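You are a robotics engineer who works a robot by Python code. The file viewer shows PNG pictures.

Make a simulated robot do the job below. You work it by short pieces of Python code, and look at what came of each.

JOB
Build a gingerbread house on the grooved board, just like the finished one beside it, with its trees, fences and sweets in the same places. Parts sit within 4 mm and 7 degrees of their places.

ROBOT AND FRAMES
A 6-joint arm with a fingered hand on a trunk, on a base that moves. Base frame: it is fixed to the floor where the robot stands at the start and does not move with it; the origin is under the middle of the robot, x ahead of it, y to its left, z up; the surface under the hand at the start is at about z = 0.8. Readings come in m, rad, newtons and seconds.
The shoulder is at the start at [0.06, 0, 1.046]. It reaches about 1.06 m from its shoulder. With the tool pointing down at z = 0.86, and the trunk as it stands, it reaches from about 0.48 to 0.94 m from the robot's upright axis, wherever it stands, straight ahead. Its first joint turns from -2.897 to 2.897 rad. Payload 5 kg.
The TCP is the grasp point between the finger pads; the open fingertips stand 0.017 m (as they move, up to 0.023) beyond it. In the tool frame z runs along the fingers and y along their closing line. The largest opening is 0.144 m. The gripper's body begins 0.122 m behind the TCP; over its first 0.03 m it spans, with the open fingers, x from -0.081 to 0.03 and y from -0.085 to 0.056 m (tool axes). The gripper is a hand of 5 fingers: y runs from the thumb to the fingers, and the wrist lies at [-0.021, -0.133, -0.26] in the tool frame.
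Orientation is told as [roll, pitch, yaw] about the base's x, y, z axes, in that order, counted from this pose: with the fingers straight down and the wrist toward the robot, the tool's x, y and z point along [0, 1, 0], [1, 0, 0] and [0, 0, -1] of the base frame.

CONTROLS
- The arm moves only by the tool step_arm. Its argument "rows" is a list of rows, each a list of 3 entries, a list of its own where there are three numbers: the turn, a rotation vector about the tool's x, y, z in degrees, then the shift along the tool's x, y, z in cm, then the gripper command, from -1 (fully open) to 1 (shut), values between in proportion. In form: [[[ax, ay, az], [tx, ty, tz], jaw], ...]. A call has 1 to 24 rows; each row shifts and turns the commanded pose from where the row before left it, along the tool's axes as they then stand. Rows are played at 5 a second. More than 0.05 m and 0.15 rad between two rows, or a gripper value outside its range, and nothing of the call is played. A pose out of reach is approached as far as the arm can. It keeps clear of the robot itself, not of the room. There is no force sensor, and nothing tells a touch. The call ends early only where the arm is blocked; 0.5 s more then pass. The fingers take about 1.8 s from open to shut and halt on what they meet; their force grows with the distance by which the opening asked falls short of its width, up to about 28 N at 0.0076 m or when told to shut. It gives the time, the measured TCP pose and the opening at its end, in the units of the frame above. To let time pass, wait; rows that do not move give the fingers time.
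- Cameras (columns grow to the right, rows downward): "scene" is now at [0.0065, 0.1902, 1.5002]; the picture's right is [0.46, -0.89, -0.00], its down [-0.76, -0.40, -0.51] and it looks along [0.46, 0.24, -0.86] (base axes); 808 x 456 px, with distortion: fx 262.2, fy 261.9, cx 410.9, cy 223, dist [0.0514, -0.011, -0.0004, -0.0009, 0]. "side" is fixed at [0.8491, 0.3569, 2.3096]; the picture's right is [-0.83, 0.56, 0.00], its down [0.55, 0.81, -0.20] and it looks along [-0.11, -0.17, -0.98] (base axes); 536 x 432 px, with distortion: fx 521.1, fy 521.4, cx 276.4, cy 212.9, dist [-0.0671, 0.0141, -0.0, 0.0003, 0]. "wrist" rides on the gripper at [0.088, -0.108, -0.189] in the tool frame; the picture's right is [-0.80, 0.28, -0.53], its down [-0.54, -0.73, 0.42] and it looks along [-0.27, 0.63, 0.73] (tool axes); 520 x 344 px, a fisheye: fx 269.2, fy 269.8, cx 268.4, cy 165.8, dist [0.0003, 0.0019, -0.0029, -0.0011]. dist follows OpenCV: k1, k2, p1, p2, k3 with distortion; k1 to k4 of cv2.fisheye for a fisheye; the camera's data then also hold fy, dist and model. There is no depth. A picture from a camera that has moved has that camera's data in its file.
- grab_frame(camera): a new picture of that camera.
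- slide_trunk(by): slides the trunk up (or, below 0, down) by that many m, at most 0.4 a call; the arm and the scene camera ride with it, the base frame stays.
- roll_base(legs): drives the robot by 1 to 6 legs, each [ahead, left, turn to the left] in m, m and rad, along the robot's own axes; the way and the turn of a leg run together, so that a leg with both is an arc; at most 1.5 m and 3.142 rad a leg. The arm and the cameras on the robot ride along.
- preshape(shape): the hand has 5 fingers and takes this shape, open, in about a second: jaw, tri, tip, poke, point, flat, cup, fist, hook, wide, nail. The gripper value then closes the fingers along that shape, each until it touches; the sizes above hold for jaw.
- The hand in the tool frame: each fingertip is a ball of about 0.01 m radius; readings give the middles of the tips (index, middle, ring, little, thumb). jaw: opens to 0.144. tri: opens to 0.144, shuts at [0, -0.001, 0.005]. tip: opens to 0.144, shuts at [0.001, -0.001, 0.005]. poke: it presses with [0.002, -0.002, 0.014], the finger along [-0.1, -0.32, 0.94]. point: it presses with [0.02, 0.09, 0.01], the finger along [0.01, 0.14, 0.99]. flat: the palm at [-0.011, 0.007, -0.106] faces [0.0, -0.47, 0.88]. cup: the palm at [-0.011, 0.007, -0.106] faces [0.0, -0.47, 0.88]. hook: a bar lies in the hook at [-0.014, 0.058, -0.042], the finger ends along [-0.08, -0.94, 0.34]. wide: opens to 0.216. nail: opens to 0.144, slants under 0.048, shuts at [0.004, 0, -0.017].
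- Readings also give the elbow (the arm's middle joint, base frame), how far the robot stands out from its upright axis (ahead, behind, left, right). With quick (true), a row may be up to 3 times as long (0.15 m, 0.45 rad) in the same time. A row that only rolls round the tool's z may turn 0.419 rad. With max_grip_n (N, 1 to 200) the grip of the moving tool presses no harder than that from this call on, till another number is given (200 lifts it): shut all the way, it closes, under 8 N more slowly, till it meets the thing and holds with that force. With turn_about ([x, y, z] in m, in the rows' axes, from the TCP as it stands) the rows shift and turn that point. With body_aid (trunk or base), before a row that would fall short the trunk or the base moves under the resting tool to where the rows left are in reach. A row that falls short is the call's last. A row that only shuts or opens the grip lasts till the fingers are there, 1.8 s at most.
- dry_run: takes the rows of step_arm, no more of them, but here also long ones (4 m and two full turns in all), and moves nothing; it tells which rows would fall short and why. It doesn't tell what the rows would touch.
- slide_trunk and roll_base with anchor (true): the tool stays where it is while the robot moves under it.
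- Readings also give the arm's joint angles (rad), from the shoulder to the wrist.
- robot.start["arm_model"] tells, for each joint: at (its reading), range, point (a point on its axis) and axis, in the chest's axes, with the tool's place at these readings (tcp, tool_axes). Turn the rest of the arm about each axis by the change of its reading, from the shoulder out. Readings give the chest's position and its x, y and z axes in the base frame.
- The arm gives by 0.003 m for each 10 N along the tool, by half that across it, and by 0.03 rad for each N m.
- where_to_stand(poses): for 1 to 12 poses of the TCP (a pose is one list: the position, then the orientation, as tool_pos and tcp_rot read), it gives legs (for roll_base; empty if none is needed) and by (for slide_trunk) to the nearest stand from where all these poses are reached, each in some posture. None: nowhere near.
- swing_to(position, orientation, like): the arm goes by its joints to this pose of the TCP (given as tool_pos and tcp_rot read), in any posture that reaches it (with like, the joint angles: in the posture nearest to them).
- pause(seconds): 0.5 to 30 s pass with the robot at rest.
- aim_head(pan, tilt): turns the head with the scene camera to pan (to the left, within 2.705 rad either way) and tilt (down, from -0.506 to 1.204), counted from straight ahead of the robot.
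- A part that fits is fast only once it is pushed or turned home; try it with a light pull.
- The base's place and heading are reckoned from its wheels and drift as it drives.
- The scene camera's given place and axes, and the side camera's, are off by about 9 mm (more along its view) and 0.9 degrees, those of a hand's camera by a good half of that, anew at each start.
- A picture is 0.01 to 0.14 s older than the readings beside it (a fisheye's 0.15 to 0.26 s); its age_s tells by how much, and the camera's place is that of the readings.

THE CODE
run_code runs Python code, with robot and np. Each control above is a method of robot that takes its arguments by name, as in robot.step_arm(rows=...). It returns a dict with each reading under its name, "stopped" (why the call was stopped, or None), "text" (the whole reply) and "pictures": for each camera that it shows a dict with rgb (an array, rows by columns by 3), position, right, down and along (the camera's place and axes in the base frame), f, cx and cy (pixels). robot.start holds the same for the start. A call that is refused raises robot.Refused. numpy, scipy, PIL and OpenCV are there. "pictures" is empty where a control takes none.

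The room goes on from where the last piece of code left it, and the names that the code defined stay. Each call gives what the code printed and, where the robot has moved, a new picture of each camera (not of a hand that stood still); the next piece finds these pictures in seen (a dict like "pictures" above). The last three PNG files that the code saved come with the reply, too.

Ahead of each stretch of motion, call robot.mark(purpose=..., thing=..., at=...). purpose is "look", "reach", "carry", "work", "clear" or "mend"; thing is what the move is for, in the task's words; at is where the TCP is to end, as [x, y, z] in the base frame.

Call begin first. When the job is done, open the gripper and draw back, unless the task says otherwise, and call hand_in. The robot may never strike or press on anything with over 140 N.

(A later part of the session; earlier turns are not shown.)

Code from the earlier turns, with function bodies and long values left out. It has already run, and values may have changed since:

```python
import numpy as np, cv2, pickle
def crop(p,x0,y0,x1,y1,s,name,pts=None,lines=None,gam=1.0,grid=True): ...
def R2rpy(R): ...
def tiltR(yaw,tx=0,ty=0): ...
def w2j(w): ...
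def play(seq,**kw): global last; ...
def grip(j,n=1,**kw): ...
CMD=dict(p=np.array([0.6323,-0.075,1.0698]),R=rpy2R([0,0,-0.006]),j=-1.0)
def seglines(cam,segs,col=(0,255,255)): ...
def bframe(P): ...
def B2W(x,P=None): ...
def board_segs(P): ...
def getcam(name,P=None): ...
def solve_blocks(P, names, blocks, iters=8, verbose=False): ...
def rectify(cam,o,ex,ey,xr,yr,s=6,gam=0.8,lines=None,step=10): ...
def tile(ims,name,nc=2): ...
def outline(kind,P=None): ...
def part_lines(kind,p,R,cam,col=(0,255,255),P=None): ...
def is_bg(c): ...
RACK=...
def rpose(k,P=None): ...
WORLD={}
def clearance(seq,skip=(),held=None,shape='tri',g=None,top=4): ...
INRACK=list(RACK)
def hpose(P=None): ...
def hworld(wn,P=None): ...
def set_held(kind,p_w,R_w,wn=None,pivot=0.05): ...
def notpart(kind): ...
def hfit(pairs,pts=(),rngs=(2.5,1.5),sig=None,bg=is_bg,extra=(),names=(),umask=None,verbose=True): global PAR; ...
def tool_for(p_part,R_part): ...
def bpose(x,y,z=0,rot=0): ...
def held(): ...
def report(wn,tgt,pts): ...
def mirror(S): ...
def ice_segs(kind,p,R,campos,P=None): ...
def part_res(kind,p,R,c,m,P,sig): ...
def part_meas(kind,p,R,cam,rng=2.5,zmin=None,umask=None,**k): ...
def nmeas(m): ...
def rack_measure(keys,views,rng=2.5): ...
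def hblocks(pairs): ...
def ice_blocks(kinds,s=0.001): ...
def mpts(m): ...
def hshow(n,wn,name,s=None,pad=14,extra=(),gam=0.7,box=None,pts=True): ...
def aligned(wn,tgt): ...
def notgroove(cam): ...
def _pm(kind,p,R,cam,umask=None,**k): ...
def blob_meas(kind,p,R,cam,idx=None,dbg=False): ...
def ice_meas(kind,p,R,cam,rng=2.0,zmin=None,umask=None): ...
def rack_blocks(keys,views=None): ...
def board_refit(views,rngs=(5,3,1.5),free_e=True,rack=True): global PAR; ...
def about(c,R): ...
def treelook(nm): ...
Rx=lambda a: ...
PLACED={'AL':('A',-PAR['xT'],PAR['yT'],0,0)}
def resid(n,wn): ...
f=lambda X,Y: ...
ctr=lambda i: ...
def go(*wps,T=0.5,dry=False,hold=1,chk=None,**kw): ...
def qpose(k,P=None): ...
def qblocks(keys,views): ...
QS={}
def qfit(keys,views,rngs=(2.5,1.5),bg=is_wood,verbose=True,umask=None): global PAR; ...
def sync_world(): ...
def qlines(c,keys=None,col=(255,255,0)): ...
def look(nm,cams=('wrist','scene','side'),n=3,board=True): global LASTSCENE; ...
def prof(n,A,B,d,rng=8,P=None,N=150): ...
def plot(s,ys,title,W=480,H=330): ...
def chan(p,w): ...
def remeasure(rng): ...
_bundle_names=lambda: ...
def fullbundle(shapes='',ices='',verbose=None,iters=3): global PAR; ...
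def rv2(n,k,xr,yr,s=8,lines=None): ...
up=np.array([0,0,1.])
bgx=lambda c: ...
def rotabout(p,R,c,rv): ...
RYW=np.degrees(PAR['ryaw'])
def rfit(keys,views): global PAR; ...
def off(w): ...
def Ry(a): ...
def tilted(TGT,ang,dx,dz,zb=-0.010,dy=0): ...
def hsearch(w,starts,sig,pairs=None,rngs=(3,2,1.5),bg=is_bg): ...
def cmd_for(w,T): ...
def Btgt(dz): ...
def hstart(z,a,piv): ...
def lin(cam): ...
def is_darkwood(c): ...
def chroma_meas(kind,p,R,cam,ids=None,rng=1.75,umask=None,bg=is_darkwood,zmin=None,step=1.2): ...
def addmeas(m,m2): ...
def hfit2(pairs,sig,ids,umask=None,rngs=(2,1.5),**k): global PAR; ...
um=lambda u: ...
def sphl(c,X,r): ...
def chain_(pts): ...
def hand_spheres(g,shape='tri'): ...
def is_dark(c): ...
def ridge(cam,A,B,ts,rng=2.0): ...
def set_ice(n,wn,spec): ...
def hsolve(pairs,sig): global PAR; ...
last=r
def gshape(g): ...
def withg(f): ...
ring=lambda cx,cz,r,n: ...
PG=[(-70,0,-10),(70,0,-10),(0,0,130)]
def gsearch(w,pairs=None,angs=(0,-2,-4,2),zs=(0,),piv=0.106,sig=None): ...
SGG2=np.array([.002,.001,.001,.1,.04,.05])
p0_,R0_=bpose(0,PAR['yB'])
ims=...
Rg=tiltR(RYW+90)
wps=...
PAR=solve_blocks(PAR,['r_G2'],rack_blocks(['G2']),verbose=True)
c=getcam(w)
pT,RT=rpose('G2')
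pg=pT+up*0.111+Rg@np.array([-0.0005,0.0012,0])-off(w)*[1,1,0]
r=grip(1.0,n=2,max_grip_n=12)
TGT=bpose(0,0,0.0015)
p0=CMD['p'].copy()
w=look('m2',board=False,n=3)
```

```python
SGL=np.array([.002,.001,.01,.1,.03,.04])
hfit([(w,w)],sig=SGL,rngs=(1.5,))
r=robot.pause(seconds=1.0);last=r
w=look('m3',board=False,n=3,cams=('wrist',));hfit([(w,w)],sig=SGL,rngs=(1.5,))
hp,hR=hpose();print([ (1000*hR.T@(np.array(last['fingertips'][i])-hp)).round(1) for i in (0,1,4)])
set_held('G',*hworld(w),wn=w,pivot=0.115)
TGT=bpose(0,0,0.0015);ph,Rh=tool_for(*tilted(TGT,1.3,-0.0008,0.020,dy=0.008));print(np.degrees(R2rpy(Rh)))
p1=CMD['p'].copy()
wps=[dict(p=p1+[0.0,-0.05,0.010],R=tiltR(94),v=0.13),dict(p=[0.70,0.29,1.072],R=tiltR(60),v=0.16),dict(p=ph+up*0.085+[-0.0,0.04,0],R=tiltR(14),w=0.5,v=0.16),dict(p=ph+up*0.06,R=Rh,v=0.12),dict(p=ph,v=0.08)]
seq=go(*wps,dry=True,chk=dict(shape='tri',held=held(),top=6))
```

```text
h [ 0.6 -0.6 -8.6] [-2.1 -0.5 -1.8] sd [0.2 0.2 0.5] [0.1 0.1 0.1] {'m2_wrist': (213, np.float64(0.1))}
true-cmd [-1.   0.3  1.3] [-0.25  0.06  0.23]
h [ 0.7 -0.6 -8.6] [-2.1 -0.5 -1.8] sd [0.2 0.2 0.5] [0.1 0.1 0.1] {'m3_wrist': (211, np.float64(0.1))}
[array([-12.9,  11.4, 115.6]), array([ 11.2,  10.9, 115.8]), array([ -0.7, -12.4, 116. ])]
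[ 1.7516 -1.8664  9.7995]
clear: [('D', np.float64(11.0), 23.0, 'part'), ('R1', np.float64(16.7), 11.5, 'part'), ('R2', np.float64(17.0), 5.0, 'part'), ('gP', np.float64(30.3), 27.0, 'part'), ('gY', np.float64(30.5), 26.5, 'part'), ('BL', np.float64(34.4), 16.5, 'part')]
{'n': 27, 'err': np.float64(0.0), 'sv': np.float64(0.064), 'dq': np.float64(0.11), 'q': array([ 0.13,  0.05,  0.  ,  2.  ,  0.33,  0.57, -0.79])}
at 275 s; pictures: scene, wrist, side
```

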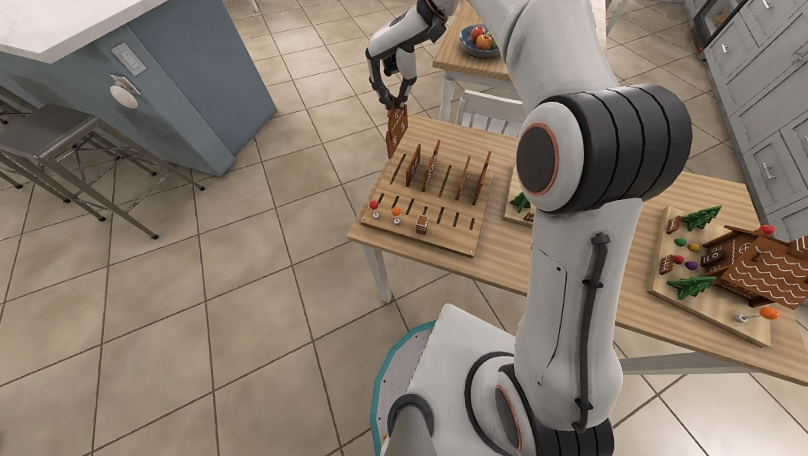

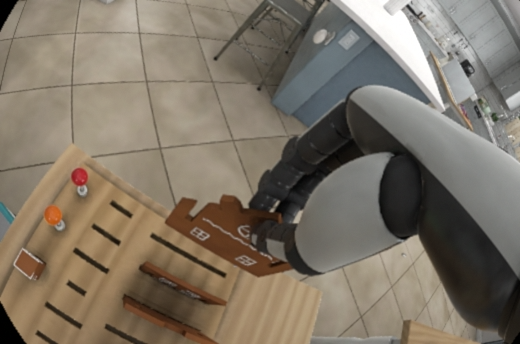

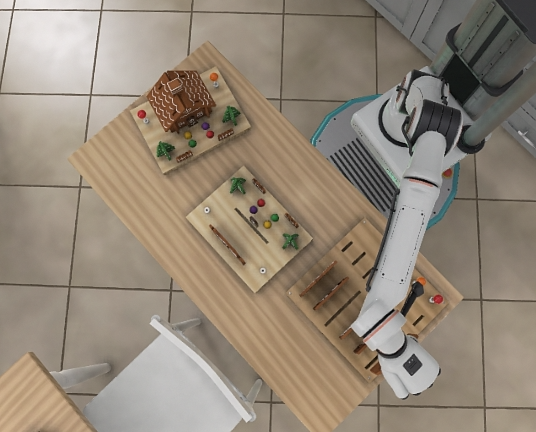

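```python
ph,Rh=tool_for(*tilted(TGT,1.3,-0.0008,0.020,dy=0.010))
wps=[dict(p=p1+[0.0,-0.05,0.010],R=tiltR(94),v=0.13),dict(p=[0.70,0.29,1.072],R=tiltR(60),v=0.16),dict(p=ph+up*0.085+[-0.0,0.04,0],R=tiltR(14),w=0.5,v=0.16),dict(p=ph+up*0.06,R=Rh,v=0.12),dict(p=ph,v=0.08)]
go(*wps,hold=2,chk=dict(shape='tri',held=held(),min=0.01))
w=look('m4',n=5);prs=[(w,w),('m4_scene',w),('m4_side',w)];print(last['fingertips'])
gsearch(w,angs=(0,-2),piv=0.115,sig=SGG2);TGT=bpose(0,0,0.0015);report(w,TGT,PG)
hfit(prs,sig=SGG2,rngs=(1.5,));resid(w,w);report(w,TGT,PG)
qfit(['D'],[w,'m4_scene','k7_wrist','k5_wrist','k0_wrist','k0_scene','d5_wrist'],bg=lambda c:not is_dark(c))
c=getcam(w);hshow(w,w,'a.png',pad=15,extra=seglines(c,board_segs(PAR),(0,255,0))+qlines(c,['D']))
```

```text
clear: [('D', np.float64(13.0), 23.0, 'part'), ('R1', np.float64(16.7), 11.5, 'part'), ('R2', np.float64(17.0), 5.0, 'part'), ('gP', np.float64(32.3), 27.0, 'part')]
t 281.2 pos [0.7714 0.0939 0.963 ] rpy [ 1.72 -1.89 10.08] w 0.002 | meas-cmd mm [-1.6 -0.2  1.1] deg [-0.03 -0.03  0.28] stop None chest z 1.0188
board [761.8  93.9] 7.92 sd [array([0.15]), array([0.13]), array([0.81])] {'m4_wrist': (266, np.float64(0.09)), 'm4_scene': (119, np.float64(0.13)), 'm4_side': (169, np.float64(0.08))}
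true-cmd [-1.4 -0.3  0.3] [-0.11 -0.    0.4 ]
[[0.0117, 0.0107, 0.0056], [-0.0124, 0.0094, 0.0051], [-0.0364, -0.0064, -0.0934], [-0.0528, -0.0083, -0.0995], [0.0003, -0.0135, 0.0043]]
100.1 125 [-0.2 -0.1 -0.8] [-0.7 -0.1  0.8]
100.1 125 [-0.2 -0.1 -0.8] [-0.7 -0.1  0.8]
offsets [[-0.4, 5.6, 20.8], [-0.5, 8.6, 18.1], [2.2, 8.9, 19.4]] rot [-0.7  1.1  1.2]
h [-0.4 -0.2 -0.2] [-0.7 -0.1  1. ] sd [0.2 0.2 0.4] [0.2 0.1 0.1] {'m4_wrist': (125, np.float64(0.12)), 'm4_scene': (91, np.float64(0.18)), 'm4_side': (13, np.float64(0.4))}
{0: (28, -0.08), 2: (10, -0.77), 4: (1, -0.87), 20: (17, 0.12), 21: (4, 0.04), 22: (7, 0.27), 23: (12, -0.07), 24: (21, -0.04), 25: (25, 0.18)}
offsets [[-0.4, 5.3, 21.4], [-0.5, 8.6, 18.8], [2.1, 8.8, 20.1]] rot [-0.7  1.1  1.3]
D [-0.2  0.8  0.6] [-0.9  0.2 -1.3] sd [0.4 0.4 0.4] [0.5 0.5 0.8] {'d5_wrist': 23, 'k7_wrist': 6, 'k5_wrist': 11, 'k0_wrist': 17, 'k0_scene': 13}
at 281 s; pictures: scene, wrist, side, a.png
```

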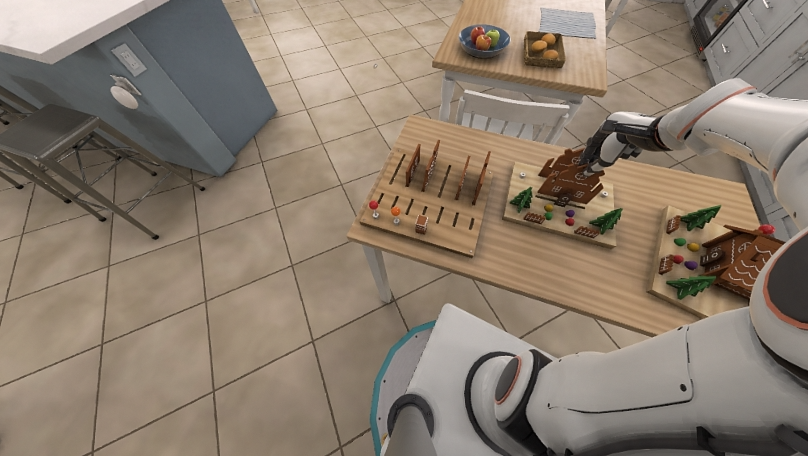

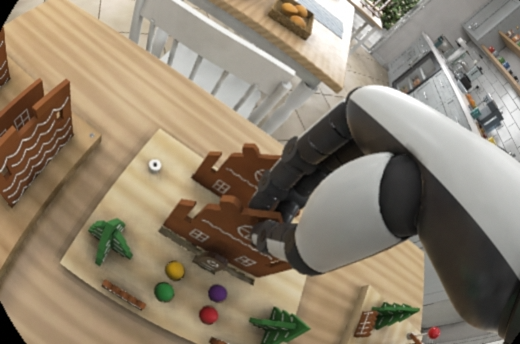

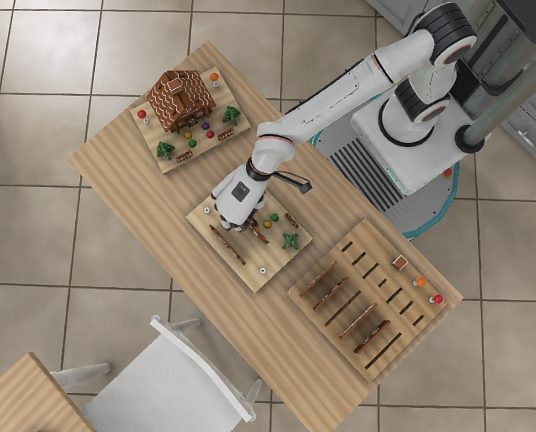

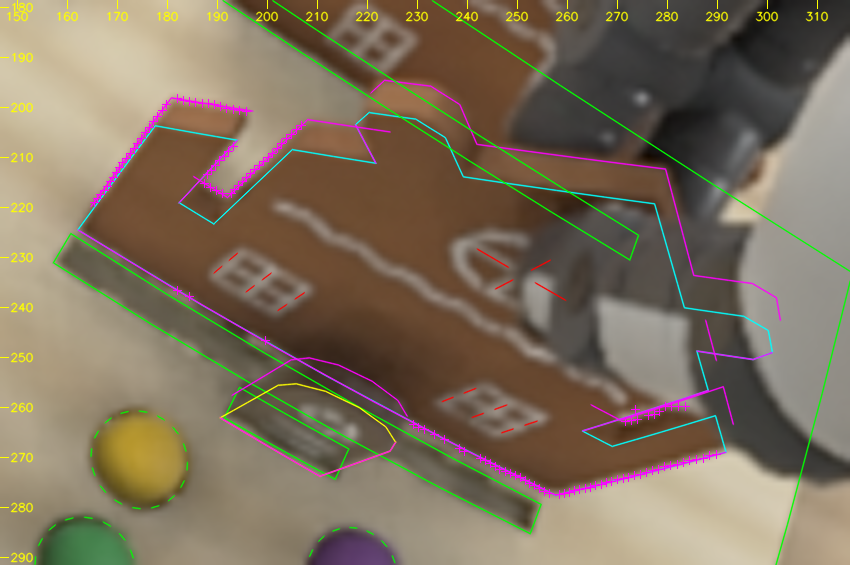

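```python
T_=(TGT[0],TGT[1]@Rx(-0.5))
pa,Ra=aligned(w,tilted(T_,1.3,-0.0006,0.0122,dy=0.0004));print((pa-CMD['p'])*1000,np.degrees(R2rpy(Ra)))
go(dict(p=pa,R=Ra,t=0.6),hold=2,T=0.2)
w=look('m5',n=5);prs=[(w,w),('m5_scene',w),('m5_side',w)];print(last['fingertips'])
hfit([(w,w)],sig=SGG2,rngs=(2.5,1.5));TGT=bpose(0,0,0.0015);report(w,TGT,PG)
hfit(prs,sig=SGG2,rngs=(1.5,));resid(w,w);report(w,TGT,PG)
c=getcam(w);hshow(w,w,'a.png',pad=15,extra=seglines(c,board_segs(PAR),(0,255,0)))
```

```text
[-6.94   -1.4523 -7.8933] [ 1.9889 -2.0816  8.4499]
t 282.5 pos [0.7662 0.0931 0.9529] rpy [ 1.78 -1.89  8.77] w 0.0035 | meas-cmd mm [ 0.1  0.5 -1.1] deg [-0.24  0.16  0.31] stop None chest z 1.0188
board [761.8  94. ] 7.93 sd [array([0.15]), array([0.13]), array([0.84])] {'m5_wrist': (239, np.float64(0.06)), 'm5_scene': (121, np.float64(0.12)), 'm5_side': (167, np.float64(0.07))}
true-cmd [-0.2  0.9 -0.4] [-0.32  0.16  0.25]
[[0.0118, 0.0102, 0.0044], [-0.0121, 0.0097, 0.0068], [-0.0364, -0.0064, -0.0934], [-0.0528, -0.0083, -0.0995], [0.0003, -0.0135, 0.0043]]
h [-0.3 -0.3  0. ] [-0.5  0.1  0.9] sd [0.2 0.3 0.8] [0.3 0.2 0.2] {'m5_wrist': (104, np.float64(0.11))}
offsets [[-1.6, 2.1, 13.4], [-1.6, 1.6, 10.1], [1.7, 2.9, 11.7]] rot [-0.4  1.3 -0.2]
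h [-0.3 -0.2 -0.4] [-0.5  0.2  0.9] sd [0.2 0.3 0.5] [0.3 0.2 0.1] {'m5_wrist': (104, np.float64(0.12)), 'm5_scene': (73, np.float64(0.39)), 'm5_side': (5, np.float64(0.34))}
{0: (25, 0.01), 2: (7, -0.86), 13: (3, 0.06), 14: (1, 0.72), 19: (7, -0.07), 20: (17, 0.09), 21: (4, -0.02), 22: (8, 0.33), 23: (11, 0.01), 24: (21, -0.23)}
offsets [[-1.9, 2.2, 13.2], [-1.9, 1.6, 9.6], [1.7, 3.0, 11.3]] rot [-0.4  1.5 -0.2]
at 283 s; pictures: scene, wrist, side, a.png
```

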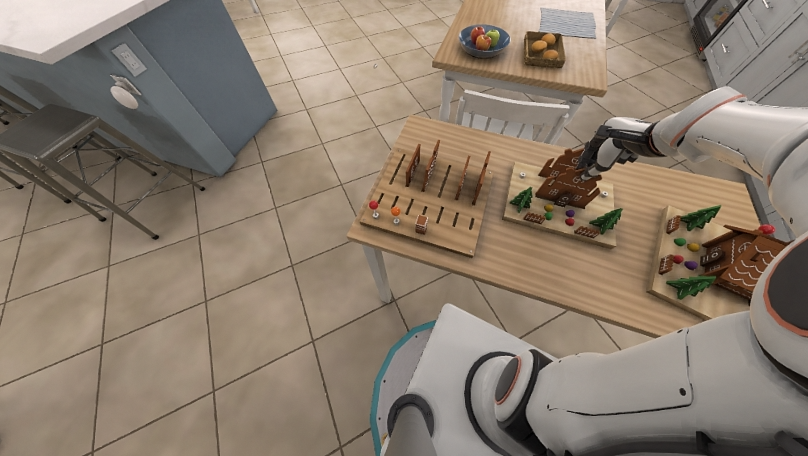

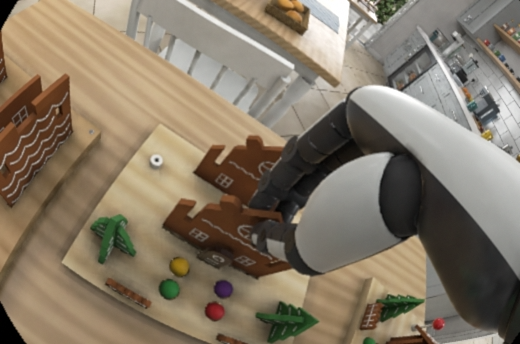

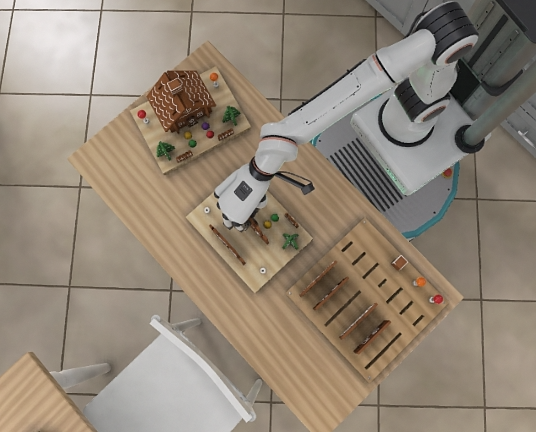

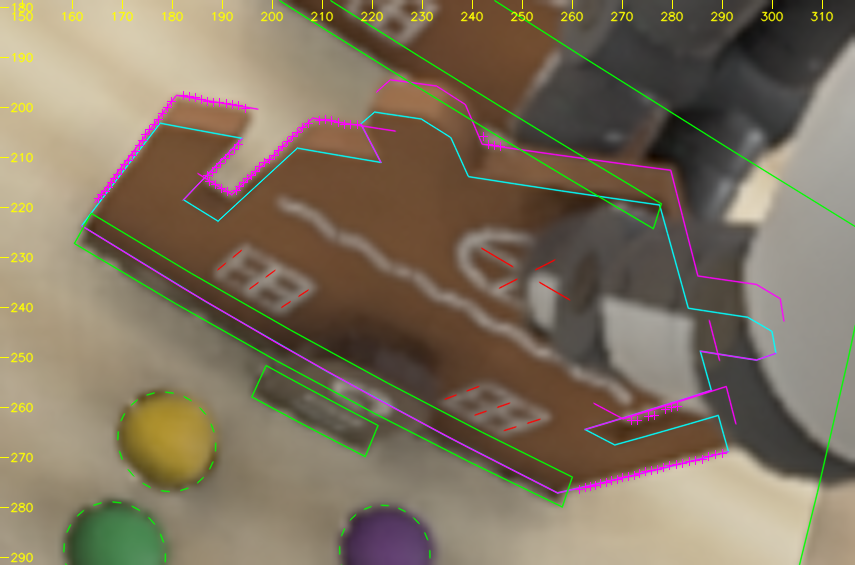

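```python
T_=(TGT[0],TGT[1]@Rx(-0.4))
a0=aligned(w,tilted(T_,1.4,-0.0006,0.0115,dy=0.0));a1=aligned(w,tilted(T_,1.4,-0.0005,0.0082,dy=0.0));a2=aligned(w,tilted(T_,1.4,0.0005,0.0072,dy=0.0));a3=aligned(w,tilted(T_,1.0,0.0003,0.0045,dy=0.0))
for a in (a0,a1,a2,a3): print(((a[0]-CMD['p'])*1000).round(1))
go(dict(p=a0[0],R=a0[1],t=0.4),dict(p=a1[0],R=a1[1],t=0.4),dict(p=a2[0],R=a2[1],t=0.25),dict(p=a3[0],R=a3[1],t=0.35),hold=2,T=0.1)
w=look('m6',n=4);prs=[(w,w),('m6_scene',w),('m6_side',w)];print(last['fingertips'])
hfit([(w,w)],sig=SGG2,rngs=(2.5,1.5));TGT=bpose(0,0,0.0015);report(w,TGT,PG)
hfit(prs,sig=SGG2,rngs=(1.5,));report(w,TGT,PG)
c=getcam(w);hshow(w,w,'a.png',pad=15,extra=seglines(c,board_segs(PAR),(0,255,0)))
```

```text
[-1.8 -1.4  0.1]
[-1.8 -1.5 -3.2]
[-1.7 -2.5 -4.2]
[-1.9 -1.4 -6.9]
t 284.6 pos [0.763  0.0919 0.9496] rpy [ 1.6  -1.95  8.71] w 0.0043 | meas-cmd mm [-1.2  0.6  2.5] deg [0.06 0.18 0.  ] stop None chest z 1.0188
board [761.7  93.9] 7.94 sd [array([0.15]), array([0.12]), array([0.84])] {'m6_wrist': (243, np.float64(0.06)), 'm6_scene': (122, np.float64(0.12)), 'm6_side': (168, np.float64(0.07))}
true-cmd [-0.1  0.5  3.1] [ 0.08  0.09 -0.02]
[[0.0118, 0.0102, 0.0044], [-0.0123, 0.009, 0.0053], [-0.0364, -0.0064, -0.0934], [-0.0528, -0.0083, -0.0995], [0.0004, -0.0134, 0.0038]]
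h [-0.2  0.5  0.5] [-1.7 -0.7  0. ] sd [0.2 0.3 0.7] [0.2 0.2 0.2] {'m6_wrist': (111, np.float64(0.13))}
offsets [[2.0, -0.3, 9.5], [2.0, -3.1, 8.4], [3.1, 2.0, 8.9]] rot [-1.5  0.4 -1.1]
h [-0.2  0.4  0.9] [-1.7 -0.7  0.1] sd [0.2 0.3 0.4] [0.2 0.1 0.1] {'m6_wrist': (111, np.float64(0.14)), 'm6_scene': (77, np.float64(0.11)), 'm6_side': (6, np.float64(0.42))}
offsets [[1.9, -0.6, 9.9], [1.9, -3.1, 8.8], [3.1, 1.9, 9.3]] rot [-1.5  0.5 -1. ]
at 285 s; pictures: scene, wrist, side, a.png
```

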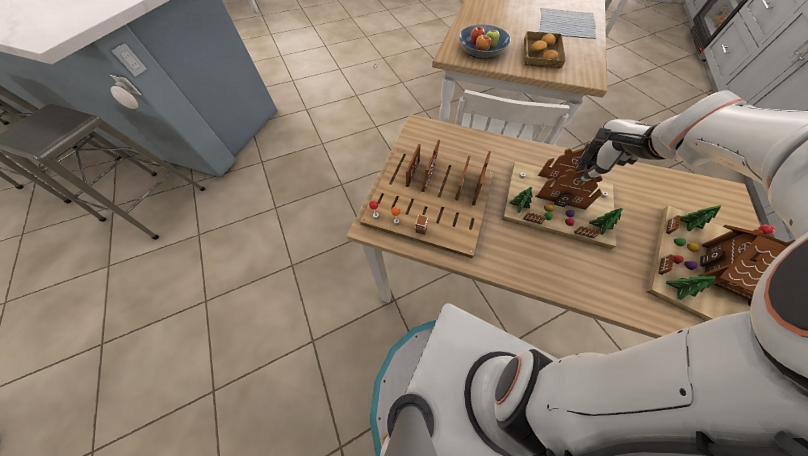

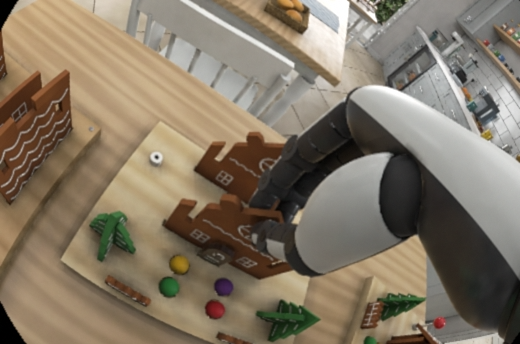

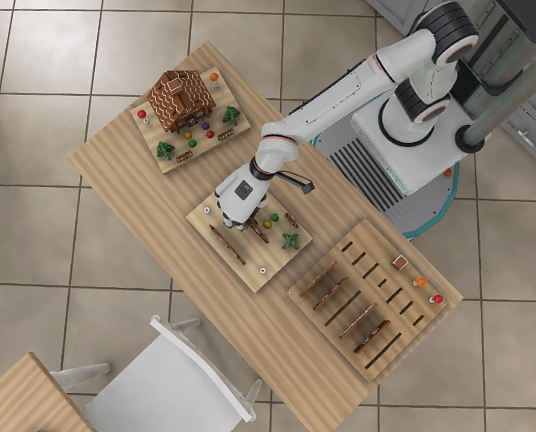

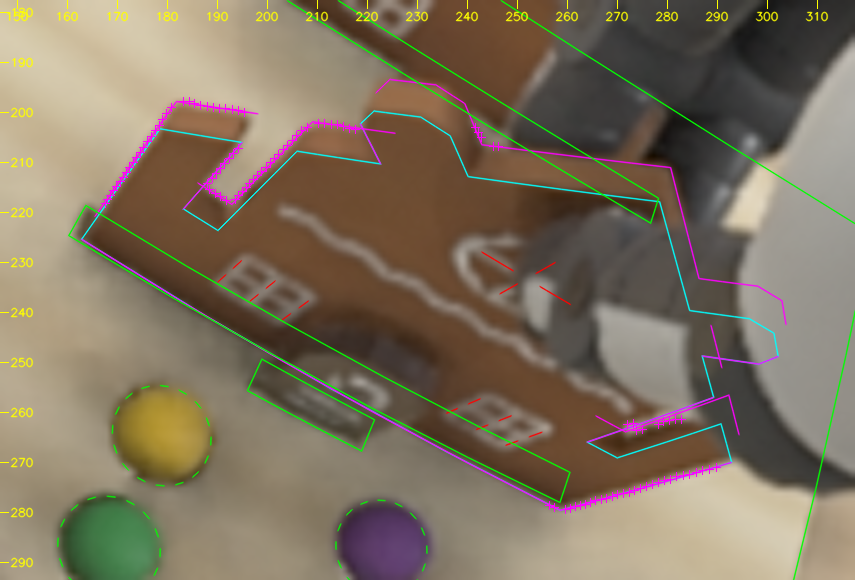

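```python
robot.mark(purpose='mend',thing='front gable',at=[float(x) for x in CMD['p']+up*0.005])
Rb=bframe(PAR)[1]
go(dict(p=CMD['p']+up*0.0056+Rb@np.array([-0.0008,0.0006,0]),t=0.4),hold=3,T=0.1)
w=look('m7',n=5);prs=[(w,w),('m7_scene',w),('m7_side',w)];print(last['fingertips'])
hfit([(w,w)],sig=SGG2,rngs=(2.5,1.5));TGT=bpose(0,0,0.0015);report(w,TGT,PG)
hfit(prs,sig=SGG2,rngs=(1.5,));report(w,TGT,PG)
c=getcam(w);hshow(w,w,'a.png',pad=15,extra=seglines(c,board_segs(PAR),(0,255,0)))
oc=B2W([0,0,0]);Gv=np.array([[-71.2,-4.5],[71.2,-4.5],[71.2,4.5],[-71.2,4.5]])
tile([rectify(getcam(n),oc,Rb[:,0],Rb[:,1],(-80,80),(-14,14),s=7,gam=0.6,lines=L,step=10) for n,L in (('m5_wrist',[]),('m6_wrist',[]),('m7_wrist',[]),('m7_wrist',[Gv]),('k5_wrist',[Gv]))],'b.png',1)
```

```text
t 285.9 pos [0.7648 0.0922 0.9517] rpy [ 1.72 -1.83  8.77] w 0.0042 | meas-cmd mm [ 0.1  0.  -1. ] deg [0.16 0.31 0.06] stop None chest z 1.0187
board [761.8  93.9] 7.96 sd [array([0.16]), array([0.13]), array([0.84])] {'m7_wrist': (242, np.float64(0.06)), 'm7_scene': (121, np.float64(0.13)), 'm7_side': (166, np.float64(0.08))}
true-cmd [-0.4  0.4 -0.6] [0.12 0.31 0.03]
[[0.0118, 0.0102, 0.0044], [-0.0123, 0.009, 0.0053], [-0.0364, -0.0064, -0.0934], [-0.0528, -0.0083, -0.0995], [0.0004, -0.0134, 0.0038]]
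h [-0.5  0.1  0.1] [-1.1 -0.  -0.1] sd [0.2 0.4 0.9] [0.3 0.2 0.2] {'m7_wrist': (101, np.float64(0.12))}
offsets [[-0.8, 0.5, 11.8], [-0.9, -2.5, 8.8], [2.2, 1.7, 10.2]] rot [-1.1  1.2 -1.2]
h [-0.6 -0.1  0.7] [-1.1 -0.   0.1] sd [0.2 0.3 0.5] [0.3 0.2 0.1] {'m7_wrist': (101, np.float64(0.12)), 'm7_scene': (71, np.float64(0.07)), 'm7_side': (6, np.float64(0.18))}
offsets [[-0.9, 0.1, 12.4], [-0.9, -2.5, 9.4], [2.1, 1.5, 10.8]] rot [-1.1  1.2 -1.1]
at 286 s; pictures: scene, wrist, side, a.png, b.png
```

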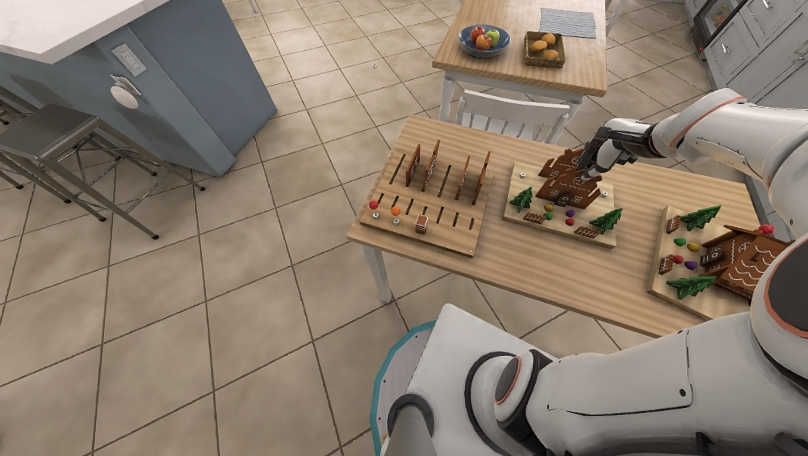

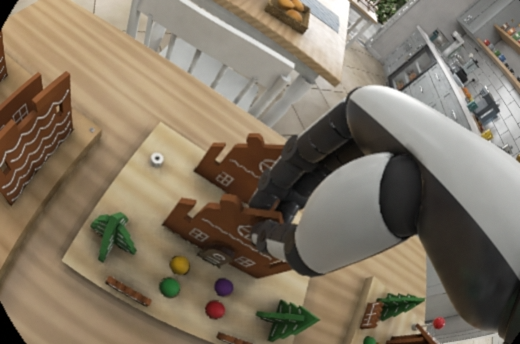

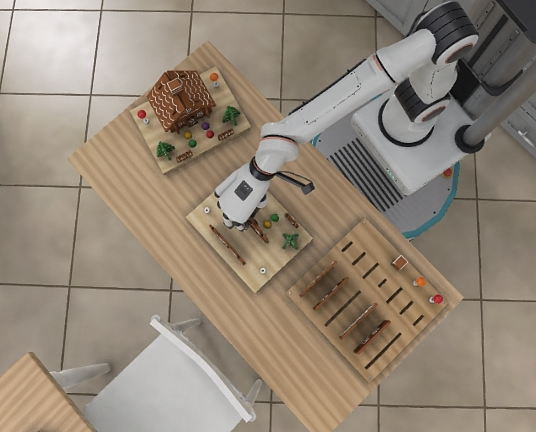

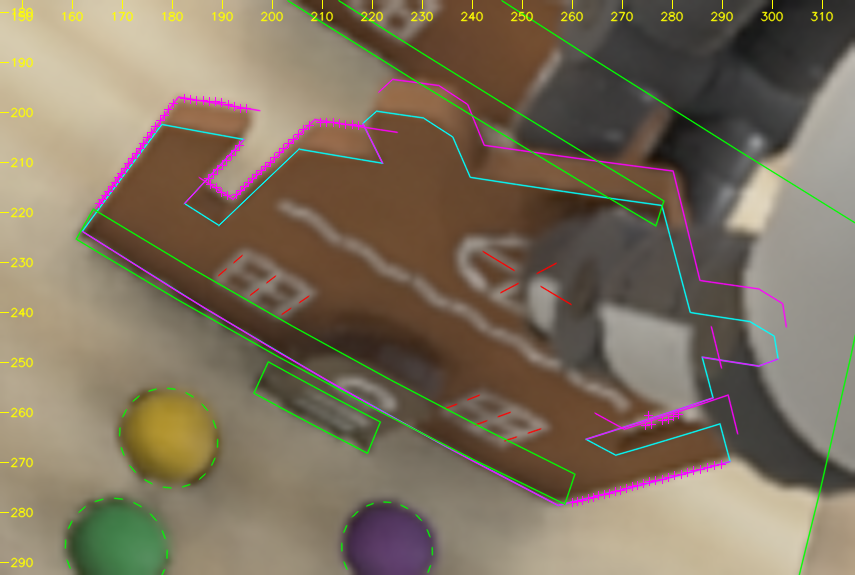

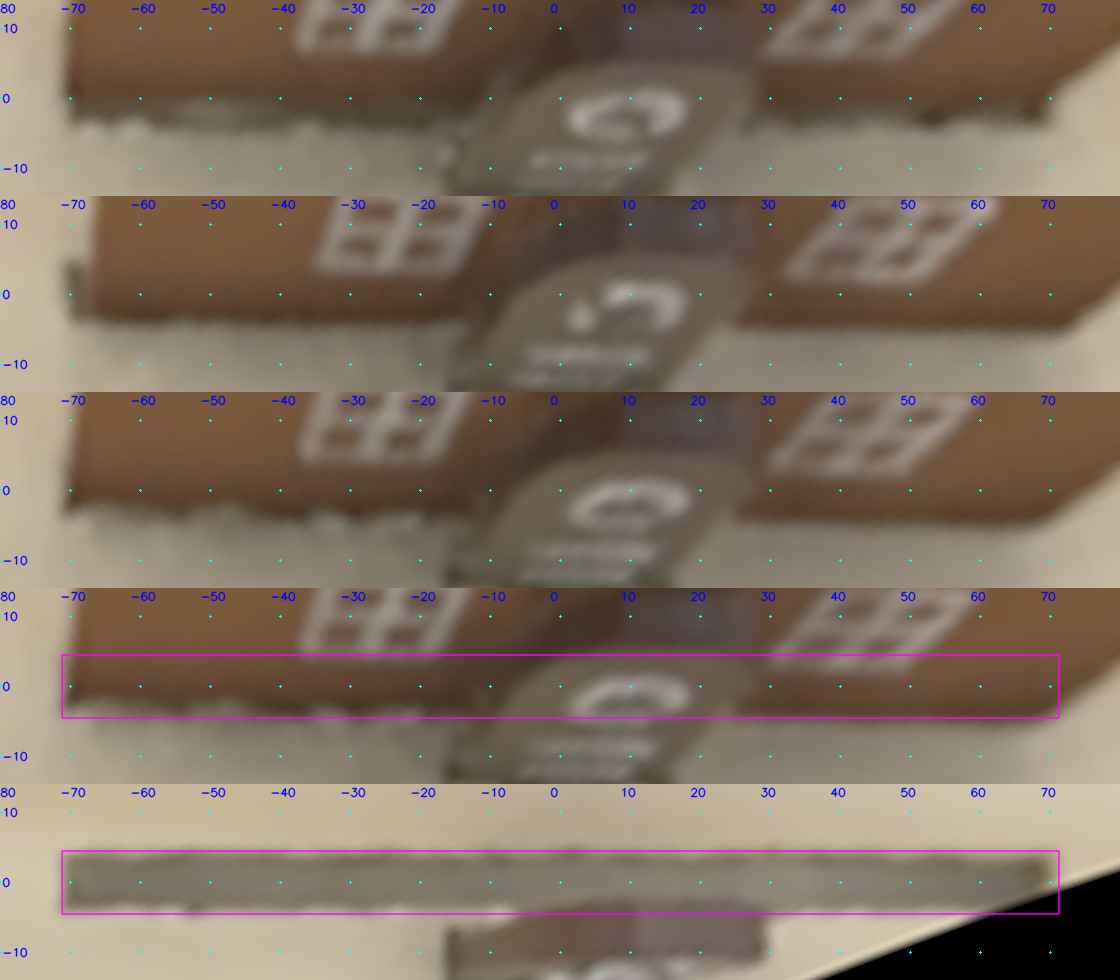

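```python
T_=(TGT[0],TGT[1]@Rx(-0.8))
pa,Ra=aligned(w,tilted(T_,1.3,-0.0005,0.0113,dy=0.0));print((pa-CMD['p'])*1000,np.degrees(R2rpy(Ra)))
go(dict(p=pa,R=Ra,t=0.5),hold=2,T=0.1)
w=look('m8',n=5);prs=[(w,w),('m8_scene',w),('m8_side',w)];print(last['fingertips'])
hfit([(w,w)],sig=SGG2,rngs=(2.5,1.5));TGT=bpose(0,0,0.0015);report(w,TGT,PG)
hfit(prs,sig=SGG2,rngs=(1.5,));report(w,TGT,PG)
oc=B2W([0,0,0])
tile([rectify(getcam(n),oc,Rb[:,0],Rb[:,1],(-80,80),(-14,14),s=7,gam=0.6,lines=L,step=10) for n,L in (('m8_wrist',[]),('m8_wrist',[Gv]))],'b.png',1)
```

```text
[ 0.5637 -0.466   0.4066] [ 1.5923 -2.4544  9.7625]
t 287.0 pos [0.7642 0.0933 0.9534] rpy [ 1.72 -2.35  9.68] w 0.0039 | meas-cmd mm [-1.   1.6  0.3] deg [ 0.11  0.13 -0.07] stop None chest z 1.0187
board [761.8  94. ] 7.94 sd [array([0.16]), array([0.13]), array([0.82])] {'m8_wrist': (238, np.float64(0.07)), 'm8_scene': (121, np.float64(0.12)), 'm8_side': (166, np.float64(0.07))}
true-cmd [-1.   0.8  0.2] [ 0.09  0.18 -0.01]
[[0.0118, 0.0102, 0.0044], [-0.0119, 0.0083, 0.0062], [-0.0364, -0.0064, -0.0934], [-0.0528, -0.0083, -0.0995], [0.0004, -0.0134, 0.0038]]
h [-0.5  0.   0.1] [-1.1  1.   0.1] sd [0.2 0.4 0.9] [0.3 0.2 0.2] {'m8_wrist': (104, np.float64(0.11))}
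offsets [[-3.0, -0.3, 14.4], [-3.1, -0.2, 8.8], [2.6, 1.5, 11.5]] rot [-0.7  2.3  0.1]
h [-0.6 -0.2  0.7] [-1.1  1.   0.3] sd [0.2 0.3 0.5] [0.3 0.2 0.1] {'m8_wrist': (104, np.float64(0.1)), 'm8_scene': (71, np.float64(0.07)), 'm8_side': (9, np.float64(0.09))}
offsets [[-3.0, -0.6, 15.0], [-3.2, -0.2, 9.4], [2.5, 1.3, 12.1]] rot [-0.7  2.3  0.2]
at 287 s; pictures: scene, wrist, side, b.png
```

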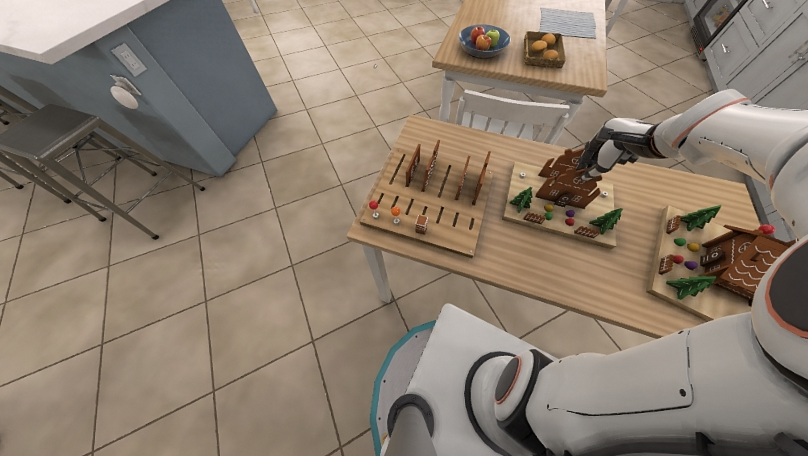

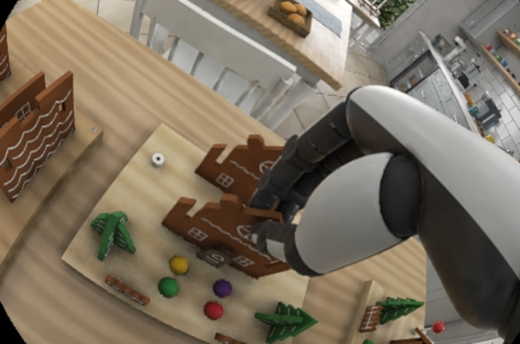

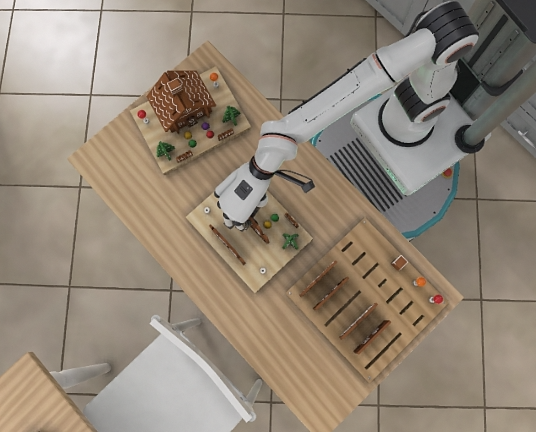

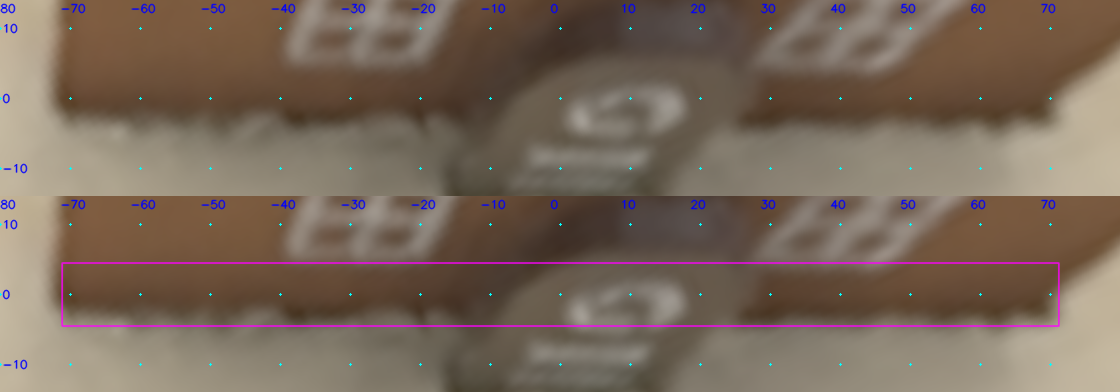

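```python
p0=CMD['p'].copy()
go(dict(p=p0+Rb@np.array([0.0003,0.0002,-0.0032]),t=0.4),dict(p=p0+Rb@np.array([0.0033,0.0002,-0.0036]),t=0.45),hold=2,T=0.1)
w=look('m9',n=5);prs=[(w,w),('m9_scene',w),('m9_side',w)];print(last['fingertips'])
hfit([(w,w)],sig=SGG2,rngs=(2.5,1.5));TGT=bpose(0,0,0.0015);report(w,TGT,PG)
hfit(prs,sig=SGG2,rngs=(1.5,));report(w,TGT,PG)
tile([rectify(getcam(n),oc,Rb[:,0],Rb[:,1],(-80,80),(-14,14),s=7,gam=0.6,lines=L,step=10) for n,L in (('m9_wrist',[]),('m9_wrist',[Gv]))],'b.png',1)
```

```text
t 288.7 pos [0.7634 0.0887 0.9494] rpy [ 1.78 -2.23  9.68] w 0.0035 | meas-cmd mm [-2.5  0.2 -0.1] deg [ 0.14  0.25 -0.07] stop None chest z 1.0187
board [761.8  93.9] 7.95 sd [array([0.15]), array([0.13]), array([0.82])] {'m9_wrist': (247, np.float64(0.07)), 'm9_scene': (121, np.float64(0.12)), 'm9_side': (169, np.float64(0.08))}
true-cmd [-1.5  0.4  0. ] [ 0.12  0.22 -0.03]
[[0.0118, 0.0102, 0.0044], [-0.0119, 0.0083, 0.0062], [-0.0364, -0.0064, -0.0934], [-0.0528, -0.0083, -0.0995], [-0.0003, -0.0131, 0.0042]]
h [-0.4  0.2  0.2] [-0.8  1.1  0.2] sd [0.2 0.3 0.8] [0.3 0.2 0.2] {'m9_wrist': (102, np.float64(0.11))}
offsets [[0.5, 0.2, 10.9], [0.4, 0.3, 5.0], [6.3, 1.2, 7.8]] rot [-0.4  2.4  0.1]
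h [-0.4 -0.1  0.6] [-0.7  1.1  0.3] sd [0.2 0.3 0.5] [0.2 0.2 0.1] {'m9_wrist': (102, np.float64(0.12)), 'm9_scene': (70, np.float64(0.09)), 'm9_side': (9, np.float64(0.27))}
offsets [[0.5, -0.1, 11.3], [0.4, 0.3, 5.4], [6.3, 1.0, 8.2]] rot [-0.4  2.4  0.1]
at 289 s; pictures: scene, wrist, side, b.png
```

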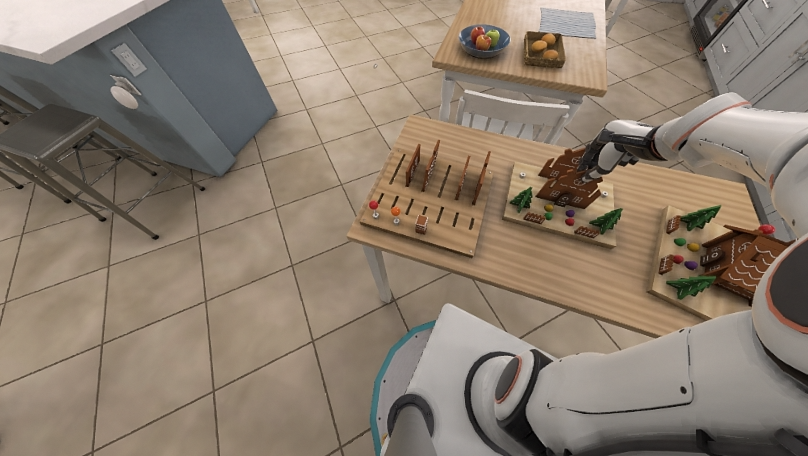

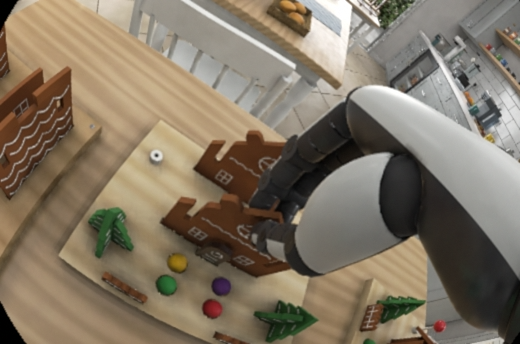

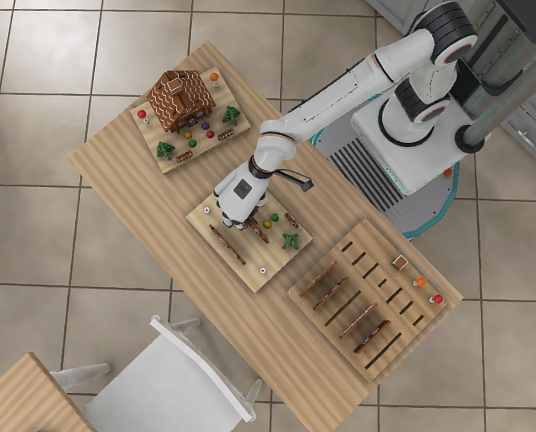

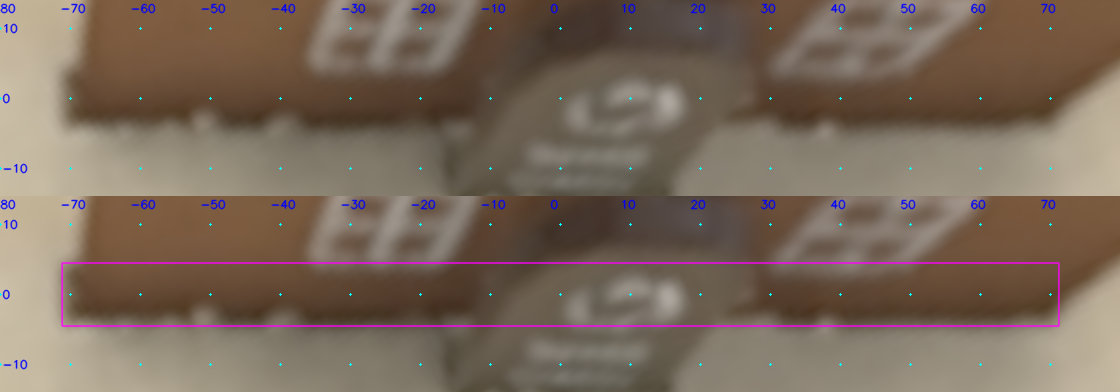

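```python
robot.mark(purpose='carry',thing='front gable',at=[float(x) for x in CMD['p']-up*0.007])
a1=aligned(w,tilted((TGT[0],TGT[1]@Rx(-0.4)),2.0,0.0004,0.0042,dy=0.0001));a2=aligned(w,tilted((TGT[0],TGT[1]@Rx(-0.1)),0,0.0,0.0006,dy=0.0001))
for a in (a1,a2): print(((a[0]-CMD['p'])*1000).round(1))
go(dict(p=a1[0],R=a1[1],t=0.45),dict(p=a2[0],R=a2[1],t=0.6),hold=2,T=0.1)
w=look('m10',n=4);prs=[(w,w),('m10_scene',w),('m10_side',w)];print(last['fingertips'])
hfit(prs,sig=SGG2,rngs=(2.5,1.5,));TGT=bpose(0,0,0.0015);report(w,TGT,PG)
```

```text
[-0.1  1.  -4.1]
[-1.4  5.8 -7.7]
t 290.4 pos [0.7635 0.0963 0.942 ] rpy [-0.8  -2.69  9.85] w 0.0031 | meas-cmd mm [-1.   2.1  0.1] deg [ 0.04 -0.06  0.12] stop None chest z 1.0188
board [761.9  94. ] 7.95 sd [array([0.16]), array([0.12]), array([0.82])] {'m10_wrist': (245, np.float64(0.07)), 'm10_scene': (123, np.float64(0.12)), 'm10_side': (168, np.float64(0.08))}
true-cmd [-0.7  1.5  0.7] [ 0.1  -0.08  0.17]
[[0.0118, 0.0102, 0.0044], [-0.0128, 0.0084, 0.0056], [-0.0364, -0.0064, -0.0934], [-0.0528, -0.0083, -0.0995], [-0.0003, -0.0131, 0.0042]]
h [-0.1 -0.2  0.5] [-1.4  1.2 -0.2] sd [0.2 0.3 0.5] [0.2 0.2 0.1] {'m10_wrist': (108, np.float64(0.18)), 'm10_scene': (73, np.float64(0.06)), 'm10_side': (6, np.float64(0.26))}
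offsets [[-0.7, 0.4, 1.2], [-0.7, -0.2, 1.1], [-0.6, 1.1, 1.1]] rot [-0.4  0.  -0.3]
at 290 s; pictures: scene, wrist, side
```

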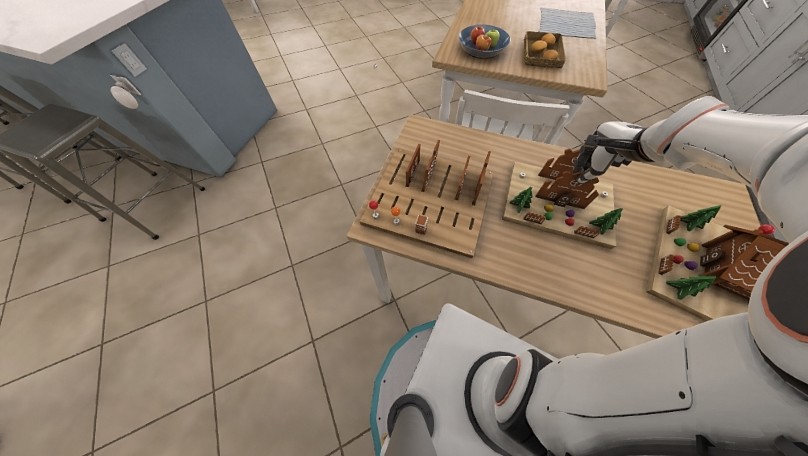

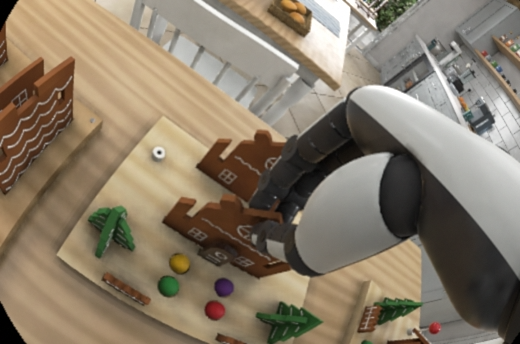

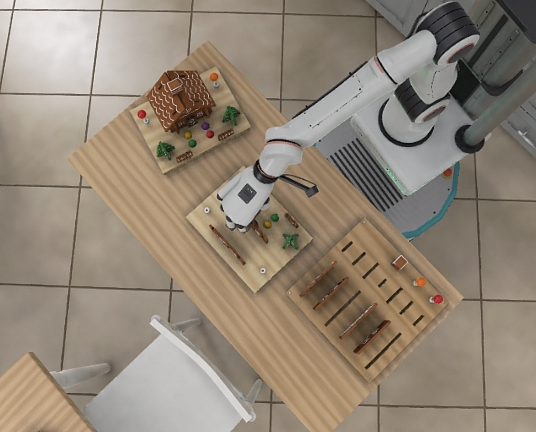

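```python
PLACED['GF']=('G',0,0,0,0);PAR['q_GF']=np.array([-.0005,0,.0015,0,0,0]);sync_world()
robot.mark(purpose='clear',thing='front gable',at=[float(x) for x in CMD['p']+up*0.045])
p0=CMD['p'].copy()+Rb@np.array([0,-0.0006,-0.001]);R_=CMD['R']
seq=[(p0,R_,1.0)]+[(p0,R_,w2j(x)) for x in (0.007,0.011,0.015,0.02)]+[(p0+up*z*1e-3,R_,w2j(0.02)) for z in (4,14,28,40,46,46)]
print(clearance(seq,shape='tri',skip=('GF',)));play(seq)
w=look('m11',n=4)
QS['GF']=QS['GB']=np.array([.001,.001,.003,.08,.004,.015]);qfit(['GF','GB'],[w,'m11_scene','m11_side'],bg=is_bg)
c=getcam(w);crop(c,130,110,330,310,5,'a.png',lines=qlines(c,['GF','GB','D']),gam=0.7)
```

```text
clear: [('GB', np.float64(38.1), 4.5, [-13.0, 45.0, -38.0]), ('D', np.float64(51.7), 3.5, [0.0, -18.0, 5.0]), ('gP', np.float64(91.9), 4.5, [0.0, -21.0, 5.0]), ('gY', np.float64(92.3), 4.5, [0.0, -21.0, 5.0])]
0.038106847831731044
t 293.8 pos [0.7632 0.0952 0.9883] rpy [-0.69 -2.69  9.8 ] w 0.0199 | meas-cmd mm [-0.7  1.   1.4] deg [ 0.15 -0.04  0.07] stop None chest z 1.0188
board [761.8  93.9] 7.96 sd [array([0.16]), array([0.12]), array([0.82])] {'m11_wrist': (249, np.float64(0.06)), 'm11_scene': (121, np.float64(0.12)), 'm11_side': (164, np.float64(0.07))}
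true-cmd [-0.3  1.7  0.4] [ 0.1  -0.07  0.14]
GF [-0.5  0.4  1.4] [-0.1  0.  -0.1] sd [0.2 0.3 0.6] [0.2 0.2 0.1] {'m11_wrist': 118, 'm11_scene': 68, 'm11_side': 7}
GB [-0.6  0.1  2.2] [0.  0.1 0.4] sd [0.2 0.4 0.4] [0.3 0.2 0.2] {'m11_wrist': 121, 'm11_scene': 54, 'm11_side': 25}
at 294 s; pictures: scene, wrist, side, a.png
```

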